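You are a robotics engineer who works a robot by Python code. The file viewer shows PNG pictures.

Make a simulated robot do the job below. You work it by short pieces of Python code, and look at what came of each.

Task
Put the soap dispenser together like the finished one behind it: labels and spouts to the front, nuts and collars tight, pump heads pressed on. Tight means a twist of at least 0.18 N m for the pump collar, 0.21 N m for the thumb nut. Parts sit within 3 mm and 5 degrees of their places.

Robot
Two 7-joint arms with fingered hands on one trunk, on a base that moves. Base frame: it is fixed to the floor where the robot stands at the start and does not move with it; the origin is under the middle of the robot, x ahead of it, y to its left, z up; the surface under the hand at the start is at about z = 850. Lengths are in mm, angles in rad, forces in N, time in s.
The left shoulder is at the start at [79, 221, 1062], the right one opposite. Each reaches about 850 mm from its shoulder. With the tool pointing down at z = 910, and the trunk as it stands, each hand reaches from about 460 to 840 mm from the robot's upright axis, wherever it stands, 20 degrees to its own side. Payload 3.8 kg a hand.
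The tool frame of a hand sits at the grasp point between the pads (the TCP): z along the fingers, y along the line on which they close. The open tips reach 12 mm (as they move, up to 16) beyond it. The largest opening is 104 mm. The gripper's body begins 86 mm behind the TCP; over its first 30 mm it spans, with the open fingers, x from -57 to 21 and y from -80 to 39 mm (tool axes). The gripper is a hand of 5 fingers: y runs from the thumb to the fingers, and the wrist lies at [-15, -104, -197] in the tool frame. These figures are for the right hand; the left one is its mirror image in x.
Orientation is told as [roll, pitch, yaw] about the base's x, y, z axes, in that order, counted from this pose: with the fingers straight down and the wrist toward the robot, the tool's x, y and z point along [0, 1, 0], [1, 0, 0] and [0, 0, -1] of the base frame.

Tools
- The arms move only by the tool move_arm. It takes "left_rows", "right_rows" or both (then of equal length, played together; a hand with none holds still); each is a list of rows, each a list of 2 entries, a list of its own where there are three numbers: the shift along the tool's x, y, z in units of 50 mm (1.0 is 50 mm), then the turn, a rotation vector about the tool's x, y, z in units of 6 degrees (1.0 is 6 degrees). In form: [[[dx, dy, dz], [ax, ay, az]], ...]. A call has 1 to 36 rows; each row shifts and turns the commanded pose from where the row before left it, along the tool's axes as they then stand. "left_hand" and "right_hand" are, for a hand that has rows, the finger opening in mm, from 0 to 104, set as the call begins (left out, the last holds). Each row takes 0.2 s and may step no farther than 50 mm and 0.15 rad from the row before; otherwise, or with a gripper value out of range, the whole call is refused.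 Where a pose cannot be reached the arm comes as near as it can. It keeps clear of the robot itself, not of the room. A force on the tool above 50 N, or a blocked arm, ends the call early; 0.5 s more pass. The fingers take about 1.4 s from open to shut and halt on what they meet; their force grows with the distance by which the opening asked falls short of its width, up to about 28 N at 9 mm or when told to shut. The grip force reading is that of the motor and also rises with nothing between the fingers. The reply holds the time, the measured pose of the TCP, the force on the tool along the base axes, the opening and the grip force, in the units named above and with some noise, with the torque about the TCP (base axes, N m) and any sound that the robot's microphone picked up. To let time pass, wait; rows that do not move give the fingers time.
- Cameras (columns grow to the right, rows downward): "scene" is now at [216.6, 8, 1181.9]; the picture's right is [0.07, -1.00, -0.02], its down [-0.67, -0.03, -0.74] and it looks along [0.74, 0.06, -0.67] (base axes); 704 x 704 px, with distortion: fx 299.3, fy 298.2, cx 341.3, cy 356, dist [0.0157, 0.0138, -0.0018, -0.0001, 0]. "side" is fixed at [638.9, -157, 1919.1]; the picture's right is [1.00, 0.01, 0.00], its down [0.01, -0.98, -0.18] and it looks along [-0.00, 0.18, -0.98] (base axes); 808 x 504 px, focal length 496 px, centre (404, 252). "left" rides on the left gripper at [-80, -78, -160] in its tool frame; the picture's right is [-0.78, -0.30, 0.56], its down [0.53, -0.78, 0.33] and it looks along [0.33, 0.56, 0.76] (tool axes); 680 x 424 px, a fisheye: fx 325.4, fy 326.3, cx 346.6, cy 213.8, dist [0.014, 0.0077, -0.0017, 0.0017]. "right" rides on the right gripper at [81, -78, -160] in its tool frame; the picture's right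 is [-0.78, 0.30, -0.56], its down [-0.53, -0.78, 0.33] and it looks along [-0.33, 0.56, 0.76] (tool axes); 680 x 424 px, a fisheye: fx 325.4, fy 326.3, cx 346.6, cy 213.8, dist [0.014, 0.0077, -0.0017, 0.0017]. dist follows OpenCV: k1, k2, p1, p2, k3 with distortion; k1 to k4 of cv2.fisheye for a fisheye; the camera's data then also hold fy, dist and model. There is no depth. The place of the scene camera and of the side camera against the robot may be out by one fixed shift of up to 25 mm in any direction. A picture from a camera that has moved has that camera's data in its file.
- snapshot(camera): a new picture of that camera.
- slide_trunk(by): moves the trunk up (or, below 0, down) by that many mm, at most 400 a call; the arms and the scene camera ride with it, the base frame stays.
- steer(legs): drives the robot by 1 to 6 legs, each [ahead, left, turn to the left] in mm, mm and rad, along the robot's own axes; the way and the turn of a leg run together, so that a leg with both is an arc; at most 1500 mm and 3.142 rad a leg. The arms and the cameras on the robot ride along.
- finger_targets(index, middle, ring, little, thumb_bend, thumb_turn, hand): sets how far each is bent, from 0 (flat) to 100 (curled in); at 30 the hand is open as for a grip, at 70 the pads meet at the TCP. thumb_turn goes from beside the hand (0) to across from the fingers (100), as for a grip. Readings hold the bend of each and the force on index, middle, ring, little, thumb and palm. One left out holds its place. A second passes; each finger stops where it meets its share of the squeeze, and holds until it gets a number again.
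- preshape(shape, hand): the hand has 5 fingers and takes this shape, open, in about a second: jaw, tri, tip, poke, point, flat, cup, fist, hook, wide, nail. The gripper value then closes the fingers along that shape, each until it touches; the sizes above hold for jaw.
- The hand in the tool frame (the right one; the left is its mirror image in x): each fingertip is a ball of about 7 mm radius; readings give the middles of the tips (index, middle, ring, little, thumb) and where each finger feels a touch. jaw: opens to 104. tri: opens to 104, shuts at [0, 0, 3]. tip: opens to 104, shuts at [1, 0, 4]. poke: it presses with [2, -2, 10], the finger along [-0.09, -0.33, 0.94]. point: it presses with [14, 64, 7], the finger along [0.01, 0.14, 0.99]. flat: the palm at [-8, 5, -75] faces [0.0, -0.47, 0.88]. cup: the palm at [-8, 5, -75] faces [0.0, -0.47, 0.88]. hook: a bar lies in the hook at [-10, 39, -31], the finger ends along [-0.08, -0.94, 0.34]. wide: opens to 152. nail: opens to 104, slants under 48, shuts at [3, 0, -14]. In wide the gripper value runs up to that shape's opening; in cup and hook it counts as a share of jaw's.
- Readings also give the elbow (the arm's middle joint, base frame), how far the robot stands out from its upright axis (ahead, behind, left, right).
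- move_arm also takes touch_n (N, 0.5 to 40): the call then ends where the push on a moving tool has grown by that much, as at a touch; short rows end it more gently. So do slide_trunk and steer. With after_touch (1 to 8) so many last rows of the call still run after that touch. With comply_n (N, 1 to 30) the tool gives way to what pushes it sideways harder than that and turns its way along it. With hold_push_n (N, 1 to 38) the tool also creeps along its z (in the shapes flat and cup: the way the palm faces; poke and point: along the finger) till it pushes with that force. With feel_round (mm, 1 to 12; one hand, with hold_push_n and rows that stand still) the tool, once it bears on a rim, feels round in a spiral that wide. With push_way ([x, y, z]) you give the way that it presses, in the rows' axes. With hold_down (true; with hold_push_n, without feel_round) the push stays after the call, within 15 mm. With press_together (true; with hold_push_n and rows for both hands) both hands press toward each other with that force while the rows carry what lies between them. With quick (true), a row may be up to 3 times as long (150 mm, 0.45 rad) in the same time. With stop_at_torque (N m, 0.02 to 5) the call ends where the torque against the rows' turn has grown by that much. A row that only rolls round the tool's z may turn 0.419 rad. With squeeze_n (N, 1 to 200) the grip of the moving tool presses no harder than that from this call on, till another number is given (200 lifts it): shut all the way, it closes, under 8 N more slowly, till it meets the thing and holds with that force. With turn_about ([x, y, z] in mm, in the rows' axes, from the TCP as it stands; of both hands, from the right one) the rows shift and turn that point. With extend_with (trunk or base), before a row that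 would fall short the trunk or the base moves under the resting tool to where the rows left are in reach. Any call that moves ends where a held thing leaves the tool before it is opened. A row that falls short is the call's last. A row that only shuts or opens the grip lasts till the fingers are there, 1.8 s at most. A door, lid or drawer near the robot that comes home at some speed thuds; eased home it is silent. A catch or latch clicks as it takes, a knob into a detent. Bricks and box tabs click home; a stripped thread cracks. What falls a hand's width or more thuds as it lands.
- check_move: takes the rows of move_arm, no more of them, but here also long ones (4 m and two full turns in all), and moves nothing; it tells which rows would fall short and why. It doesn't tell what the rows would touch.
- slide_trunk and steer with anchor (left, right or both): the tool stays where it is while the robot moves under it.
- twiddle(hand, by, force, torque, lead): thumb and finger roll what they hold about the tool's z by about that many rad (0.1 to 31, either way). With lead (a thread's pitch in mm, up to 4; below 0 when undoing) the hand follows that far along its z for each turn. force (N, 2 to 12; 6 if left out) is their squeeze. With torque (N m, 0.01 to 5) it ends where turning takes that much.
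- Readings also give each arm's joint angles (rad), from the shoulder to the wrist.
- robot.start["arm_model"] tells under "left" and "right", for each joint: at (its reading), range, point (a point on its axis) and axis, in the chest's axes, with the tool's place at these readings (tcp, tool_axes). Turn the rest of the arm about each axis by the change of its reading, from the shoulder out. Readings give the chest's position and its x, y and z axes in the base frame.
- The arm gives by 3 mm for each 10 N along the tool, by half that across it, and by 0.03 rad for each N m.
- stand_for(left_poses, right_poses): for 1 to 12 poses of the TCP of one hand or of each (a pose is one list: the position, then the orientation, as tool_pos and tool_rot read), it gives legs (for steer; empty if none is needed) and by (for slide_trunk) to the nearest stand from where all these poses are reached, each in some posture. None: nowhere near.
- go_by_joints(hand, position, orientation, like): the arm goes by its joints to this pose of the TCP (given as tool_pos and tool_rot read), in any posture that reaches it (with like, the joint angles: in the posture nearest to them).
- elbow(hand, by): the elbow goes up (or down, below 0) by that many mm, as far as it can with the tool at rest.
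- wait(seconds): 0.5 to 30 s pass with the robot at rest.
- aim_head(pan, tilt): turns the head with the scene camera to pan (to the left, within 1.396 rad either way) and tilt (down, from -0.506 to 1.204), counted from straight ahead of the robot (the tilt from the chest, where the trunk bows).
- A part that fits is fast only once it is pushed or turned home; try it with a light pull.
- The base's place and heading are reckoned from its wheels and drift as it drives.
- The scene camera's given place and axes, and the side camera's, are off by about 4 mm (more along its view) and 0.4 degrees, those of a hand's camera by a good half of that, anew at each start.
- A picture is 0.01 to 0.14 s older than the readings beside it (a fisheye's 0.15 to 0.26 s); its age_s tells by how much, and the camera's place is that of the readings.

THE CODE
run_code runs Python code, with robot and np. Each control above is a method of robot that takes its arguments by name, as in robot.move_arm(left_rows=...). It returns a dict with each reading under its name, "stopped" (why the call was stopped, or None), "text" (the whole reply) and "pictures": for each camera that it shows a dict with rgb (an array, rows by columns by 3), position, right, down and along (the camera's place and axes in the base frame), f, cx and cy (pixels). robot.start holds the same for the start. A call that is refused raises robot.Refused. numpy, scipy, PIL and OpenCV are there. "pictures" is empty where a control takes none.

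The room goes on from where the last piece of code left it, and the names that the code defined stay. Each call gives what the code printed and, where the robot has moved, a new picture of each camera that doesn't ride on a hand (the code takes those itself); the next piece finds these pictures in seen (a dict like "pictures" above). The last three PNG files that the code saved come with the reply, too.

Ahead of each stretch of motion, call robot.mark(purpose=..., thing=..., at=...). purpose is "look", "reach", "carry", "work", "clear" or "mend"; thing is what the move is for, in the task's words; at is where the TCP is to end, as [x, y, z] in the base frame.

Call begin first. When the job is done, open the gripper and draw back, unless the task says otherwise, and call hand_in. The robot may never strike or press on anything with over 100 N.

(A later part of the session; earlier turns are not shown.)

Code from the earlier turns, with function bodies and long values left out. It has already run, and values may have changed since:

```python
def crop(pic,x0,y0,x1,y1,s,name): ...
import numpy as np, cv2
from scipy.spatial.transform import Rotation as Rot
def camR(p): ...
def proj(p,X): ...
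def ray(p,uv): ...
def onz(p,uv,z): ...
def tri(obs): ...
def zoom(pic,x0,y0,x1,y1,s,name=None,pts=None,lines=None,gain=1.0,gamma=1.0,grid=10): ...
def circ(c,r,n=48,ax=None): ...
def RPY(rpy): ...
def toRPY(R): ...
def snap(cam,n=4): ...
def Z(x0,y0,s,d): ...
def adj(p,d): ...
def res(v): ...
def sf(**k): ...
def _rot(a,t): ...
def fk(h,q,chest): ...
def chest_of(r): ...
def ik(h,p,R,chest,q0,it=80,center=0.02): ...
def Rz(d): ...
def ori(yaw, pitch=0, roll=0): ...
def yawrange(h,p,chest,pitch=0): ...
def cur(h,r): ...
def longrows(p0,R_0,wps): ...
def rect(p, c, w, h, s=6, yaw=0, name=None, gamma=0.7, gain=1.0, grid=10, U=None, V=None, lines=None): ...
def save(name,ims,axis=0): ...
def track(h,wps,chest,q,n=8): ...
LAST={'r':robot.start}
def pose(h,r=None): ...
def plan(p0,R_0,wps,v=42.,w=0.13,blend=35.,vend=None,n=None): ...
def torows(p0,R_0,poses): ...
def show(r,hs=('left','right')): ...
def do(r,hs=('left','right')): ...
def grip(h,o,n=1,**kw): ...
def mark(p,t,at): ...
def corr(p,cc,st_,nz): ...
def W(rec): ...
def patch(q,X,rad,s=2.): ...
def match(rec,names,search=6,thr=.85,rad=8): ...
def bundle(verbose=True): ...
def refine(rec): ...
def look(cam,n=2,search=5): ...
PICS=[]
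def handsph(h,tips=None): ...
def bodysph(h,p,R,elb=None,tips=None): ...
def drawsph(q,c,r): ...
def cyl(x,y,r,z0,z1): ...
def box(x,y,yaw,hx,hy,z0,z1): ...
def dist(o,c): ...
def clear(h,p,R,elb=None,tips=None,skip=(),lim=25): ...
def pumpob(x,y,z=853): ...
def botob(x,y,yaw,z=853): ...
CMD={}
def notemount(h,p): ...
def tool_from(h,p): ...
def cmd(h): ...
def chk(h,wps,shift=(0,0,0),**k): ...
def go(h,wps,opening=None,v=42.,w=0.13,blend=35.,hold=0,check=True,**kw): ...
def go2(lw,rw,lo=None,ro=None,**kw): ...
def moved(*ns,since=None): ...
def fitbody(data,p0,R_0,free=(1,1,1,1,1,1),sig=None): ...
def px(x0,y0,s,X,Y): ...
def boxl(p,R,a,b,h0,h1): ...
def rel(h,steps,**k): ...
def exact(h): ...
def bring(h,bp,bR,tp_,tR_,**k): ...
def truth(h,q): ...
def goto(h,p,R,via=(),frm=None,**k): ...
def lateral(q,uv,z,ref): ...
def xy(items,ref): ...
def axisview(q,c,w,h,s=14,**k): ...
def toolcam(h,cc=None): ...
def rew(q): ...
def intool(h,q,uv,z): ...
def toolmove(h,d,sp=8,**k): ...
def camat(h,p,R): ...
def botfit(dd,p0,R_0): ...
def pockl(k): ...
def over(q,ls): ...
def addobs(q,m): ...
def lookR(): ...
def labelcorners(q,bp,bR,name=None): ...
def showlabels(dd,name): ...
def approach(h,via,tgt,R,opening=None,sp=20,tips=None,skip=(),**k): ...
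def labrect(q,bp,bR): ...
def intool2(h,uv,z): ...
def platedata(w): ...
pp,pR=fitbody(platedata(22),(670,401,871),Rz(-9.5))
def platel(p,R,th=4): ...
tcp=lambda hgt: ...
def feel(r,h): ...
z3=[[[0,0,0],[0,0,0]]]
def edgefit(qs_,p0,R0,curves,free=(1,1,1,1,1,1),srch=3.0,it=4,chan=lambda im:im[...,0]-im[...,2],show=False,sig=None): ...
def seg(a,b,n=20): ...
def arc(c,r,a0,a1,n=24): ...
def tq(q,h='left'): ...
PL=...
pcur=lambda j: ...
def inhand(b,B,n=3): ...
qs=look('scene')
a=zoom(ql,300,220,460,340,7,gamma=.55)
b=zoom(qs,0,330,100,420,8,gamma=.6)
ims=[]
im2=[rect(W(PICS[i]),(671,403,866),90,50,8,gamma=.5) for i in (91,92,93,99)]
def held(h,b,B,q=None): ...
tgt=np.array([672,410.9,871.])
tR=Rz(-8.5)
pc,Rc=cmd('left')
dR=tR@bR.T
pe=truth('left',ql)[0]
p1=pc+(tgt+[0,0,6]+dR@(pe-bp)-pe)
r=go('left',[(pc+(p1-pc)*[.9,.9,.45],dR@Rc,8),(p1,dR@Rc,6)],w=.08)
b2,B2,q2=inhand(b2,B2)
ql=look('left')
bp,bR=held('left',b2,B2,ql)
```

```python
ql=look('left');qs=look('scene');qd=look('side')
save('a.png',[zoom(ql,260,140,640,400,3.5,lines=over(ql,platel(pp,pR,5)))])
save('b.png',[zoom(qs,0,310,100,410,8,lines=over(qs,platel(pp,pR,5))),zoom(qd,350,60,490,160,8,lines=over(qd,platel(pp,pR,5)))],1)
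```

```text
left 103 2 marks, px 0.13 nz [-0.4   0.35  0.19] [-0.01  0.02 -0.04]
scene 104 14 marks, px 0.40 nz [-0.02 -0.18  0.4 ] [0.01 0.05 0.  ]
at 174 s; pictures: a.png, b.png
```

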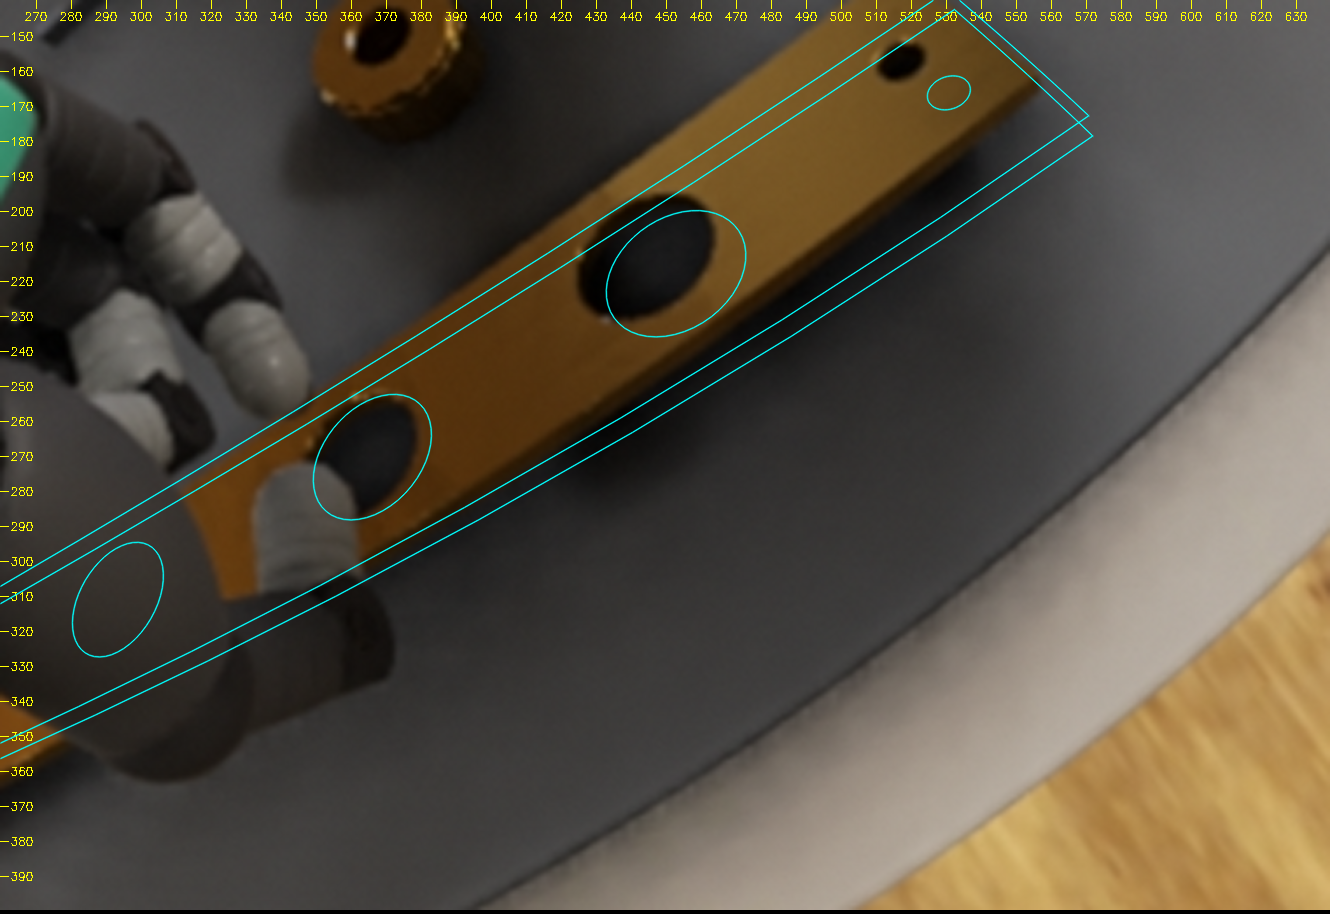

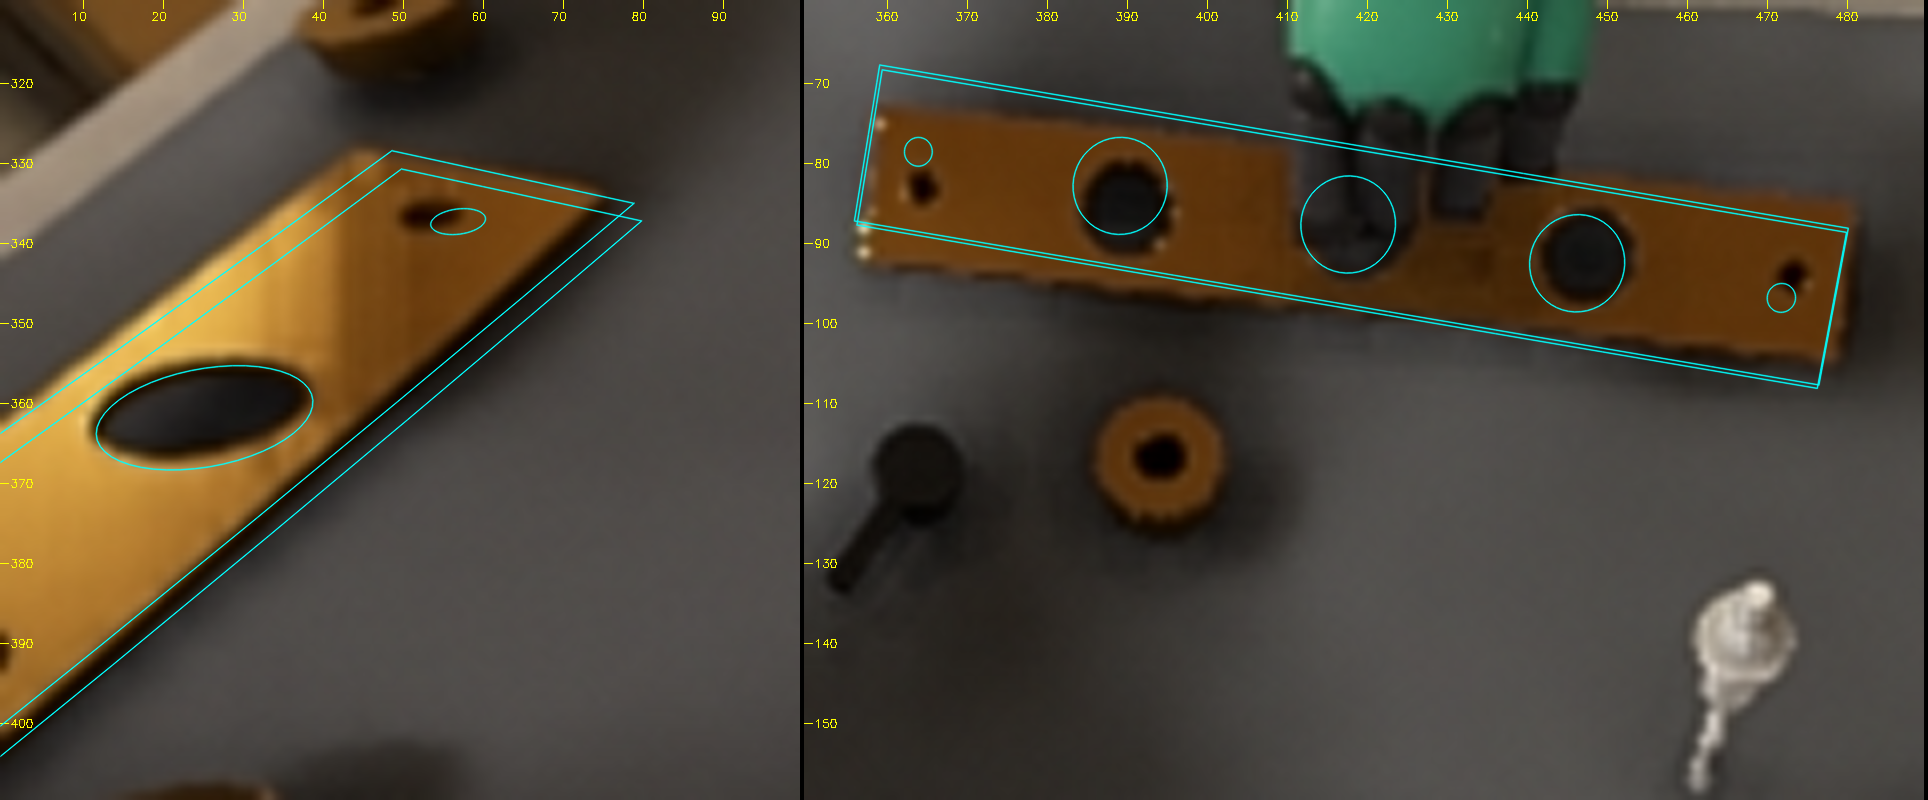

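```python
dat=[(ql,PL[k],v) for k,v in Z(260,140,3.5,dict(s1=(900,61),h1=(646,256))).items()]+[(qs,PL[k],v) for k,v in Z(0,310,8,dict(s2=(426,216),h3=(200,408),fl=(358,148),fr=(610,190))).items()]+[(qd,PL[k],v) for k,v in Z(350,60,8,dict(s1=(119,188),h1=(324,207),h3=(784,255),s2=(989,274))).items()]
pp2,pR2=fitbody(dat,pp,pR)
def pc3(j):
    if j==0: return [seg((-138,-22,0),(-12,-22,0),40),seg((-138,22,-5),(-15,22,-5),30),arc((-66.2,0,0),13.5,0,360,40),arc((-125,0,0),4,0,360,12)]
    if j==1: return [seg((138,-22,0),(30,-22,0),30),seg((138,22,0),(70,22,0),30),arc((66.2,0,0),13.5,0,360,30)]
    return [seg((-138,22,0),(-30,22,0),15),seg((138,22,0),(60,22,0),12),arc((66.2,0,0),13.5,0,360,16),arc((-66.2,0,0),13.5,0,360,16)]
pp2,pR2=edgefit([ql,qs,qd],pp2,pR2,pc3)
print([pp2+pR2@np.array([x,s*22,-t]) for x in(0,) for s in(-1,1) for t in(0,5)])
save('a.png',[zoom(ql,260,110,640,400,3.5,lines=over(ql,platel(pp2,pR2,5)))])
save('b.png',[zoom(qs,0,310,100,410,8,lines=over(qs,platel(pp2,pR2,5))),zoom(qd,350,60,490,160,8,lines=over(qd,platel(pp2,pR2,5)))],1)
```

```text
fit [673.54 398.77 870.47] rpy [15.32  0.02 -5.68] res [0.4 0.5 0.6 0.2 0.5 0.5 0.2 0.2 0.2 0.1]
edgefit [673.39 398.33 870.57] [16.55 -0.03 -5.72] n 271 med px 0.15
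[array([671.3 , 377.34, 864.31]), array([671.44, 378.76, 859.52]), array([675.49, 419.31, 876.84]), array([675.64, 420.73, 872.05])]
at 174 s; pictures: a.png, b.png
```

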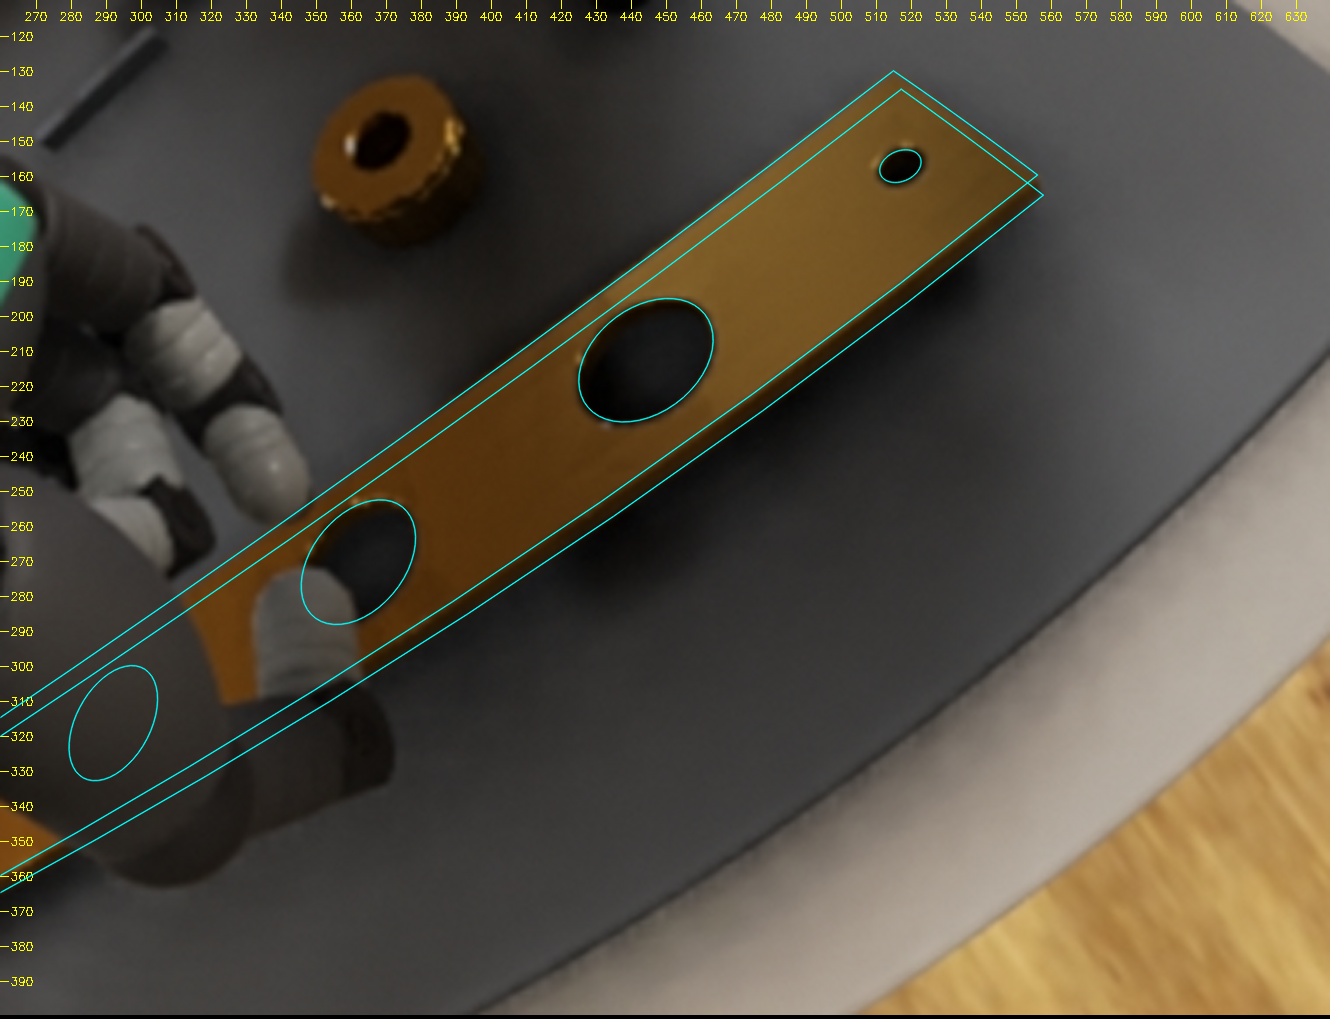

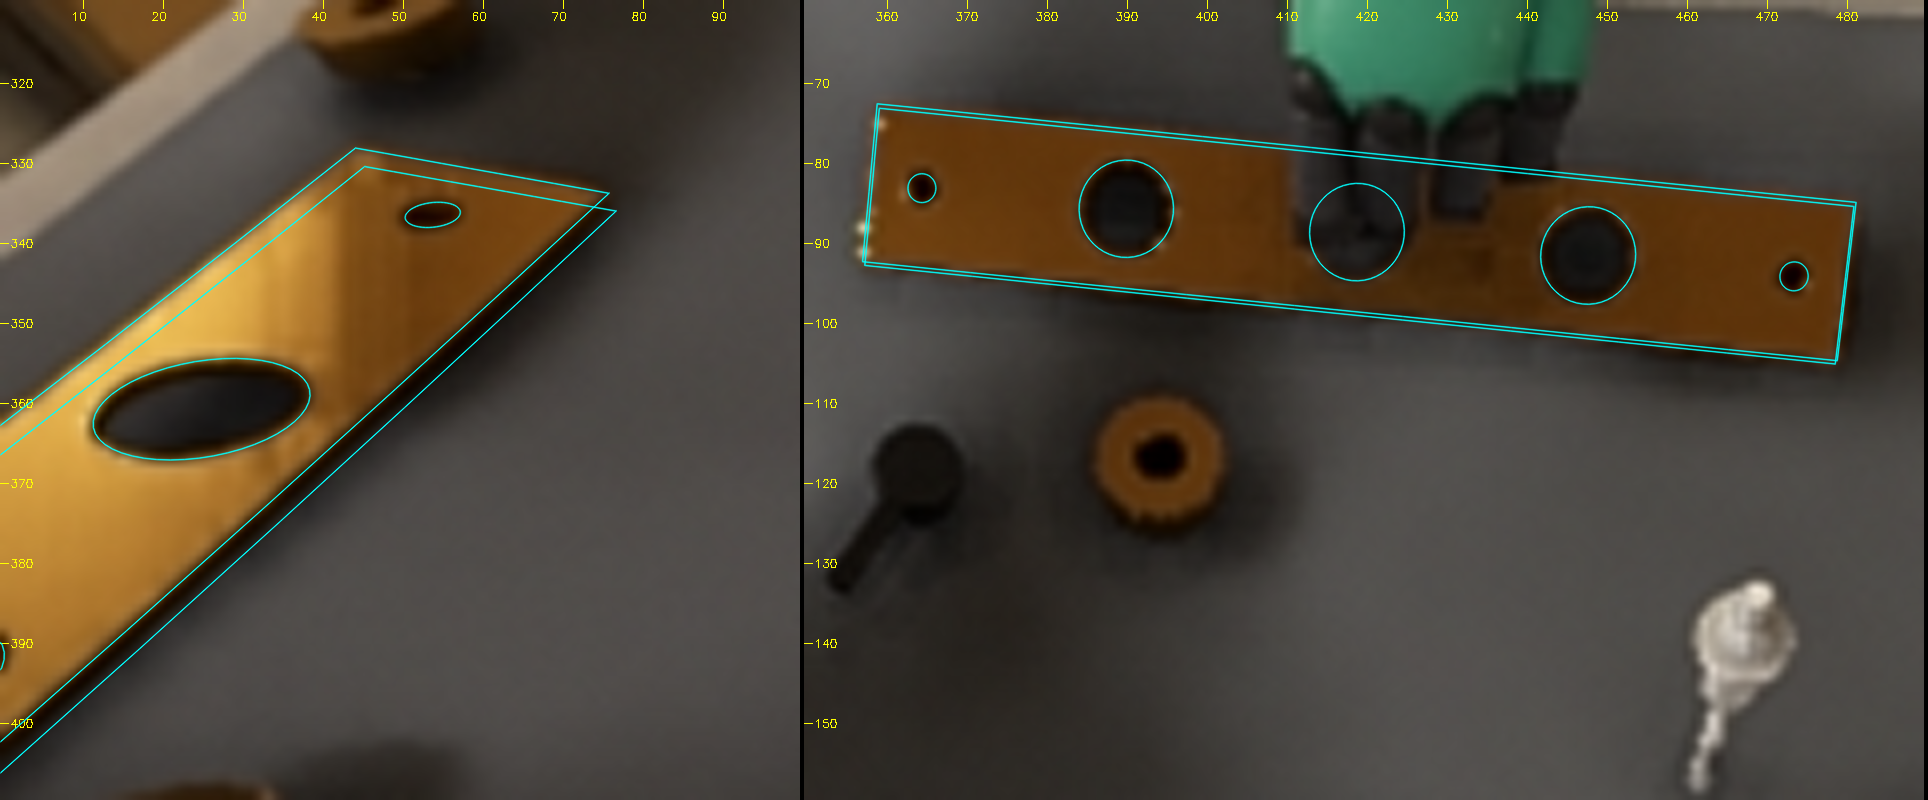

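```python
pp,pR=pp2,pR2
dmap=np.array([0,.4,.8]);Rg=ori(-95.7,10)
mid=pp-pR[:,2]*2-dmap
tcp=lambda hgt: mid+pR[:,2]*hgt-Rg@np.array([-1.0,-0.6,-12.5])
mark('mend','top plate',tcp(4))
r=goto('left',tcp(16),Rg,sp=8,opening=50,w=.09)
r=rel('left',[(-pR[:,2]*17,0,2.5)],touch_n=2.5);feel(r,'left')
r=do(robot.move_arm(left_rows=z3*3,left_hand=0,hold_push_n=3.5,squeeze_n=9),('left',));CMD['left']=None;feel(r,'left')
ql=look('left');T=truth('left',ql)
b2,B2=T[1].T@(pp-T[0]),T[1].T@pR;print(b2)
q=tq(ql);b2,B2=edgefit([q],b2,B2,pcur,srch=6,it=6)
save('b.png',[zoom(q,280,100,620,360,4,lines=over(q,platel(b2,B2,5)))])
bp,bR=held('left',b2,B2,ql);print(bp,Rot.from_matrix(bR).as_euler('xyz',degrees=True))
```

```text
t 175.0 stopped: None
left [674.6, 392.7, 869.8] [  0.1   9.8 -95.6] F [0.3, 0.1, 0.3] T [-0.01, 0.01, 0.01] open 50.2 grip 0.2 [0.0, 0.0, 0.1, 0.1, 0.1, 0.1]
left joints allow a turn about the tool's z of: [1.571, -3.142]
exact [674.79 393.05 869.53] [  0.02   9.82 -95.7 ] elbow [367.7, 468.7, 1058.4]
t 177.1 stopped: stopped in row 8 (left hand): the force on the tool changed by as much as was asked; the commanded pose now lies on the row's line, as far along as the tool got
left [675.0, 398.8, 858.8] [  0.1   9.7 -95.6] F [0.0, -0.1, 0.4] T [0.0, -0.03, 0.02] open 49.9 grip 0.0 [0.2, 0.1, 0.1, 0.0, 0.0, 0.1]
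left joints allow a turn about the tool's z of: [1.571, -3.142] | stopped in row 8 (left hand): the force on the tool changed by as much as was asked; the commanded pose now lies on the row's line, as far along as the tool got
exact [675.27 398.39 858.65] [  0.02   9.76 -95.69] elbow [369.6, 470.1, 1055.4]
[-1.3, 32.4, -13.6] [9.2, -4.3, -47.0] [0.1, -32.0, -12.6] []
t 179.1 stopped: None
left [675.0, 398.0, 857.2] [  0.1   9.7 -95.9] F [-0.3, -0.3, 3.6] T [-0.04, 0.0, -0.04] open 37.2 grip 9.0 [9.3, 0.0, 0.0, 0.0, 9.8, 0.0]
left joints allow a turn about the tool's z of: [1.571, -3.142]
[-2.1, 24.8, -14.3] [8.9, -4.1, -56.6] [-0.6, -28.0, -14.6] ['left_touch: [[1.9, 21.2, -8.0], -, -, -, [-2.1, -24.0, -12.0]]']
left 106 3 marks, px 1.33 nz [-1.19 -0.05  0.78] [-0.04  0.    0.1 ]
[ -2.57  -2.14 -12.15]
edgefit [ -1.59  -0.59 -11.03] [-175.36   -0.47   -0.25] n 106 med px 0.13
[674.23 396.9  869.21] [14.27  0.35 -5.45]
at 179 s; pictures: scene, side, b.png
```

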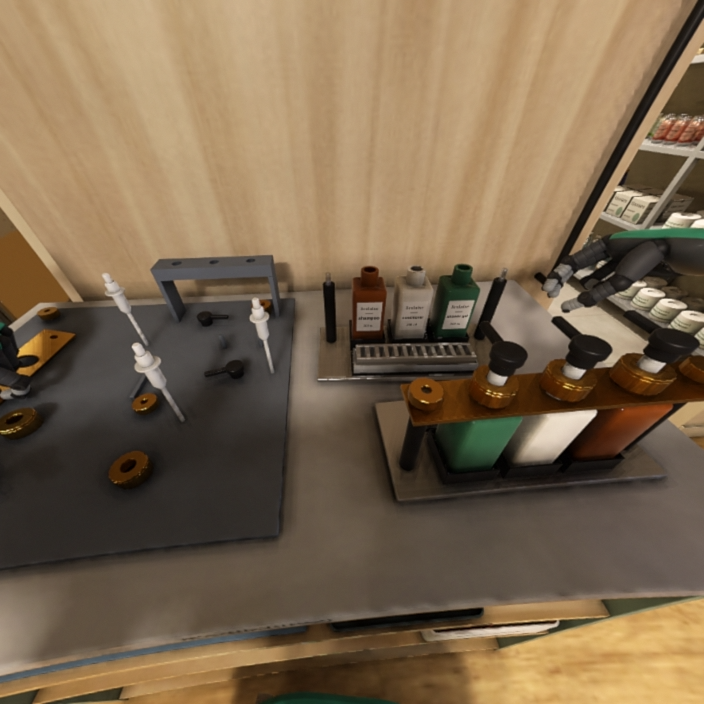

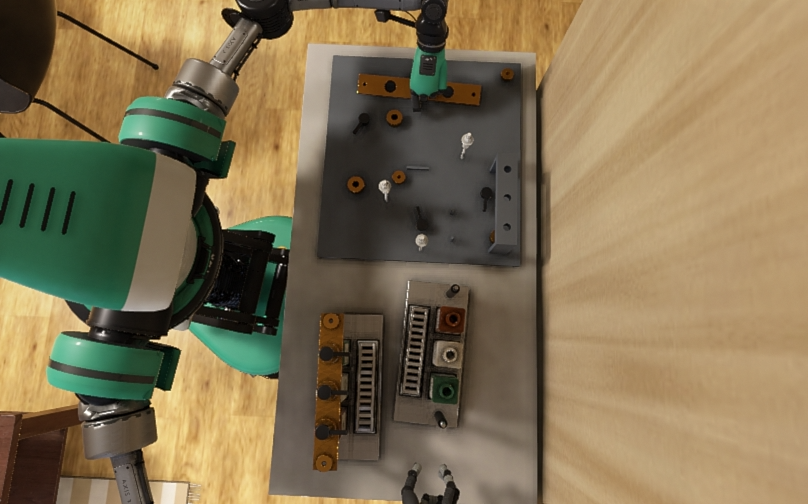

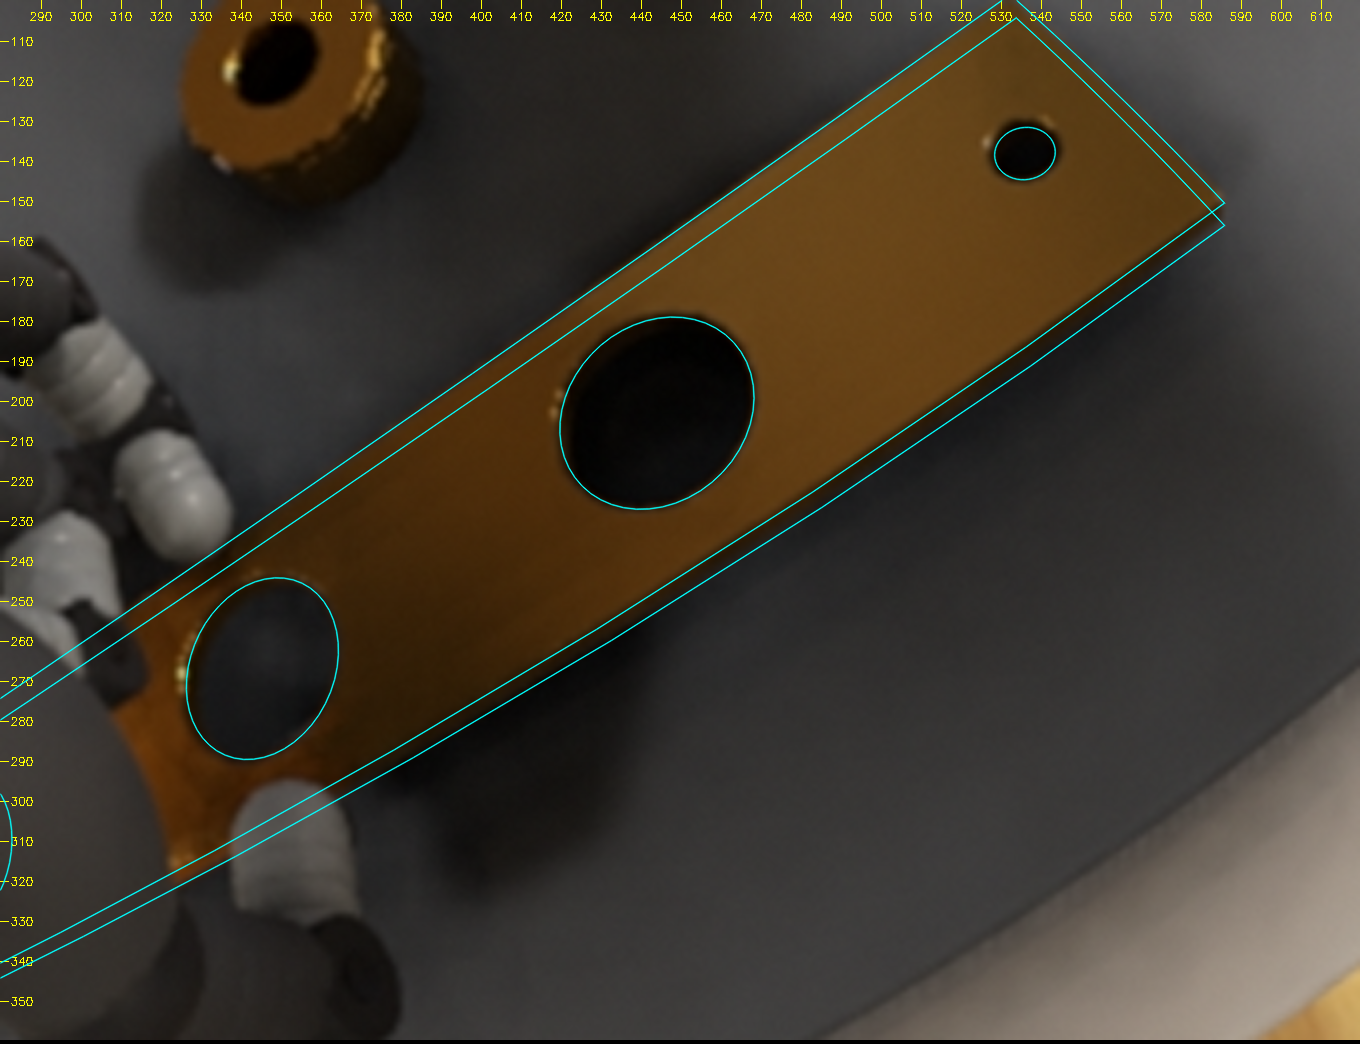

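```python
tgt=np.array([674,410.8,871.]);tR=Rz(-5.5)
pc,Rc=cmd('left');dR=tR@bR.T;pe=T[0]
p1=pc+(tgt+dR@(pe-bp)-pe)
dRh=Rot.from_rotvec(Rot.from_matrix(dR).as_rotvec()*.7).as_matrix()
r=go('left',[(pc+(p1-pc)*.4+[0,0,5],dRh@Rc,6),(p1+[0,0,4.5],dR@Rc,6),(p1+[0,0,.8],dR@Rc,3)],w=.07,blend=2);feel(r,'left')
ql=look('left');q=tq(ql);b2,B2=edgefit([q],b2,B2,pcur,srch=6,it=6)
bp,bR=held('left',b2,B2,ql);print(bp,Rot.from_matrix(bR).as_euler('xyz',degrees=True))
save('b.png',[rect(ql,(674,411,866),90,70,10,gamma=.5)])
```

```text
t 180.8 stopped: stopped in row 7 (left hand): the held thing left the tool; the commanded pose is now the measured one
left [674.2, 407.3, 861.5] [  0.3  -3.5 -95.6] F [0.2, 0.1, -0.2] T [-0.07, 0.02, -0.01] open 17.5 grip 9.0 [0.0, 0.0, 0.0, 0.0, 0.5, 0.1]
left joints allow a turn about the tool's z of: [1.222, -3.316] | stopped in row 7 (left hand): the held thing left the tool; the commanded pose is now the measured one
exact [674.98 407.87 861.43] [  0.28  -3.49 -95.62] elbow [375.6, 461.9, 1052.8]
[-3.9, 11.0, -16.4] [8.1, -3.0, -57.7] [-2.2, -15.2, -16.9] ['left_touch: [-, -, -, -, [1.2, -9.1, -10.2]]']
left 107 1 marks, px -1.00 nz [0. 0. 0.] [0. 0. 0.]
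edgefit [ -8.22 -13.03 -29.33] [-171.67    9.69   -7.23] n 17 med px 0.07
[668.89 424.09 889.71] [ 4.78 -9.5   2.22]
at 181 s; pictures: scene, side, b.png
```

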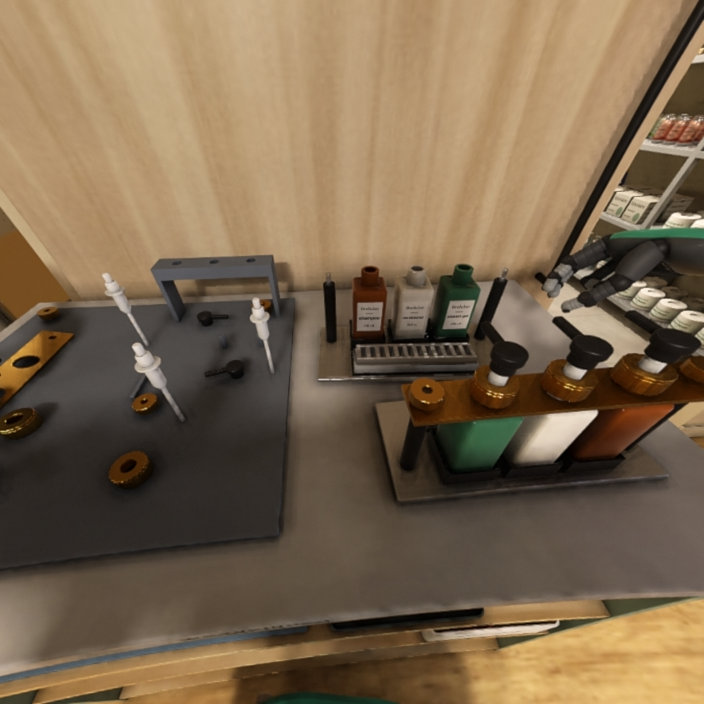

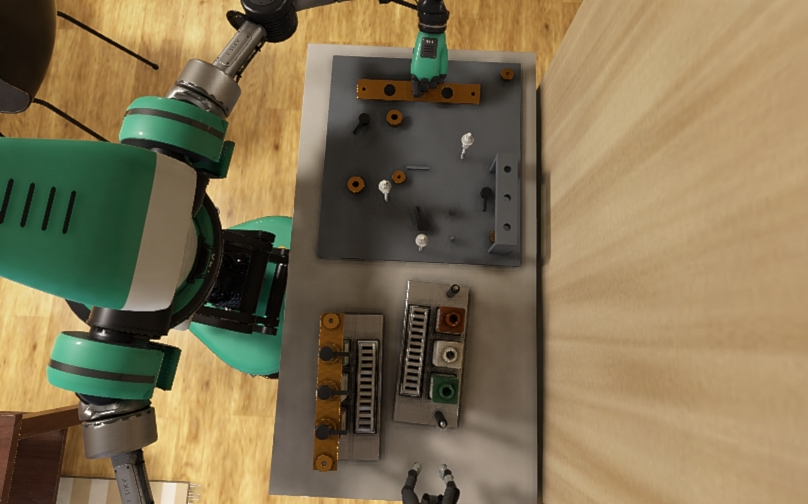

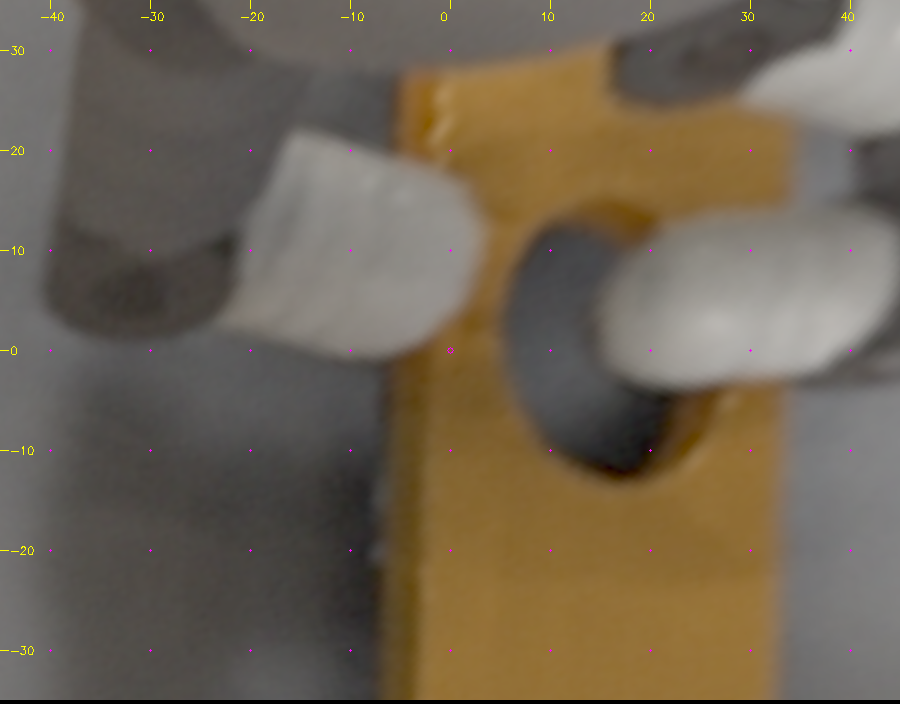

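```python
ql=look('left');qs=look('scene');qd=look('side')
save('a.png',[zoom(ql,260,80,640,370,3.5,lines=over(ql,platel(pp,pR,5)))])
save('b.png',[zoom(qs,0,310,100,410,8,lines=over(qs,platel(pp,pR,5))),zoom(qd,350,60,490,160,8,lines=over(qd,platel(pp,pR,5)))],1)
print(robot.wait.__doc__)
```

```text
left 108 2 marks, px 0.48 nz [-0.74 -0.23  0.79] [-0.06  0.01  0.02]
scene 109 14 marks, px 0.22 nz [ 0.   -0.32  0.4 ] [0.   0.04 0.02]
None
at 181 s; pictures: a.png, b.png
```

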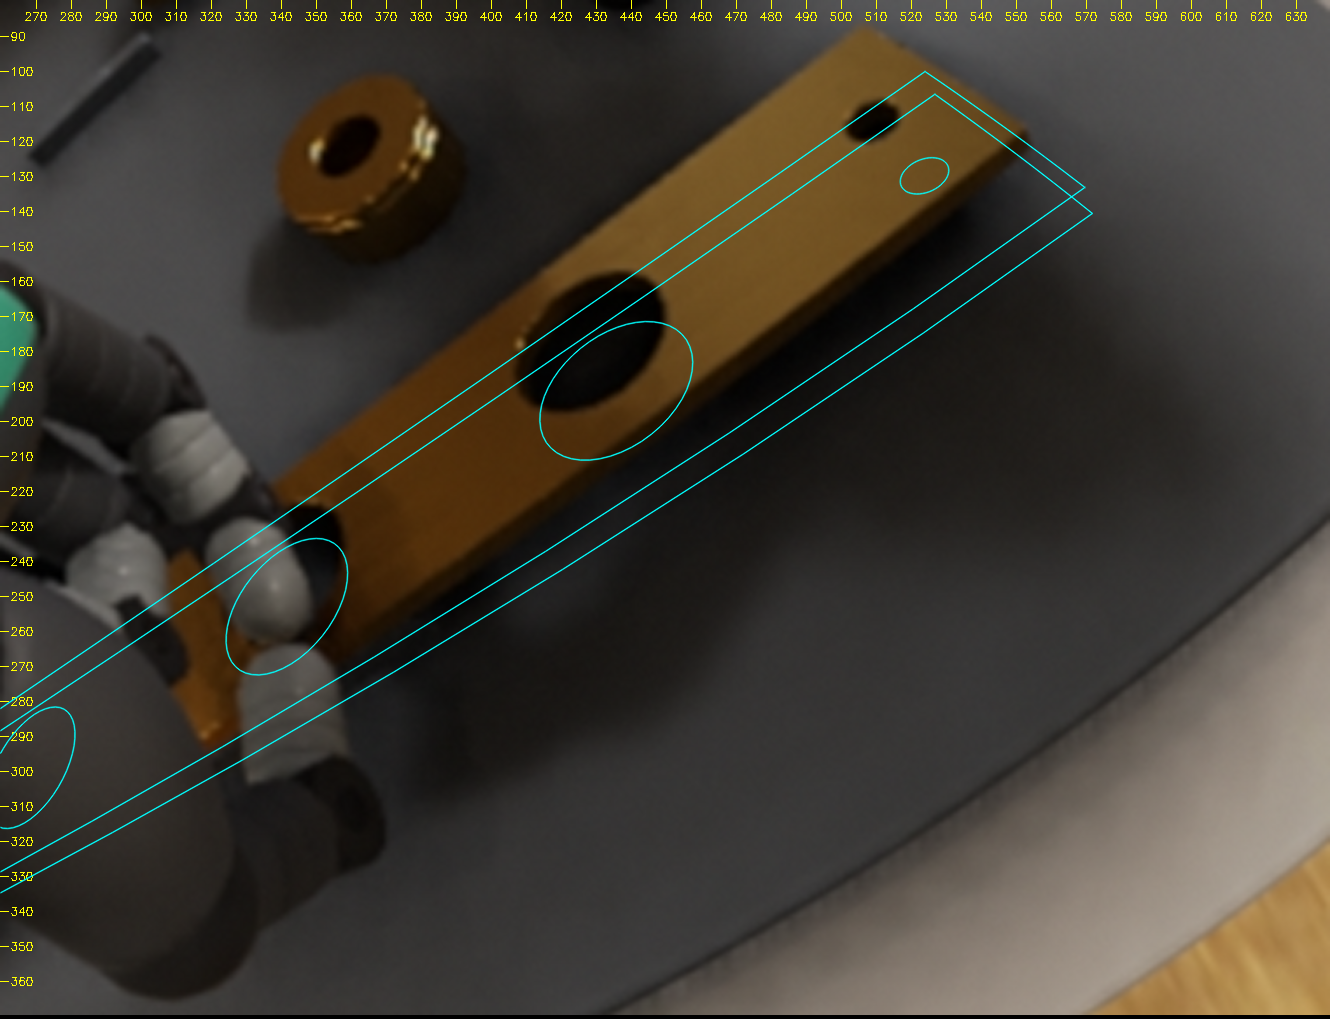

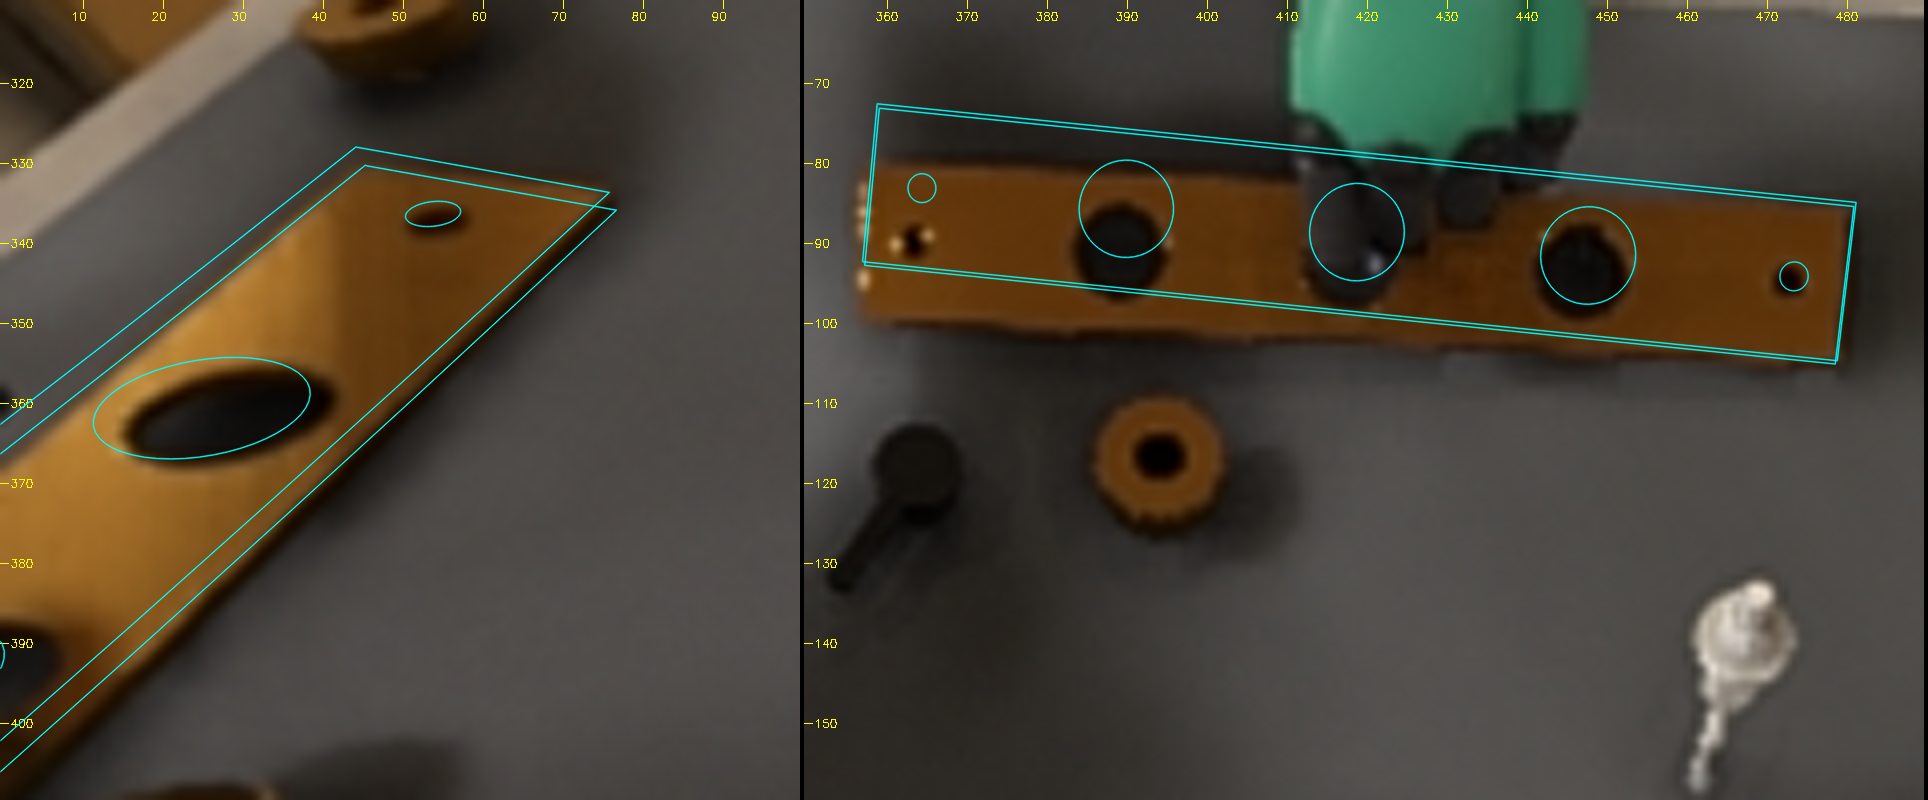

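```python
dat=[(ql,PL[k],v) for k,v in Z(260,80,3.5,dict(s1=(872,121),h1=(590,341),nr=(864,26),nl=(1029,131))).items()]+[(qs,PL[k],v) for k,v in Z(0,310,8,dict(s2=(436,220),h3=(229,416))).items()]+[(qd,PL[k],v) for k,v in Z(350,60,8,dict(s1=(110,240),h1=(316,250),h3=(777,271),s2=(985,279))).items()]
pp2,pR2=fitbody(dat,pp,pR)
pp2,pR2=edgefit([ql,qs,qd],pp2,pR2,pc3)
print([pp2+pR2@np.array([x,s*22,-t]) for x in(0,) for s in(-1,1) for t in(0,5)])
T=truth('left',ql);tp=np.array(LAST['r']['left_fingertips'])
print('tips',[T[0]+T[1]@tp[i] for i in(0,4)])
save('a.png',[zoom(ql,260,80,640,370,3.5,gamma=.6,lines=over(ql,platel(pp2,pR2,5)+boxl(np.array([676,410.8,866]),Rz(-2),27,3,0,-8)))])
save('b.png',[rect(ql,(677,208,866),60,90,10,gamma=.5),rect(W(PICS[103]),(677,208,866),60,90,10,gamma=.5),rect(qs,(677,208,866),60,90,10,gamma=.5)],1)
```

```text
fit [672.07 390.75 868.72] rpy [11.6  -0.23 -2.3 ] res [1.  0.2 0.5 0.6 0.1 0.1 0.  0.1 0.4 0.1]
edgefit [672.   390.42 868.46] [12.58  0.   -2.14] n 271 med px 0.14
[array([671.2 , 368.97, 863.67]), array([671.24, 370.05, 858.79]), array([672.8 , 411.88, 873.25]), array([672.84, 412.97, 868.37])]
tips [array([670.12, 398.56, 879.29]), array([674.36, 424.45, 878.17])]
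at 181 s; pictures: a.png, b.png
```

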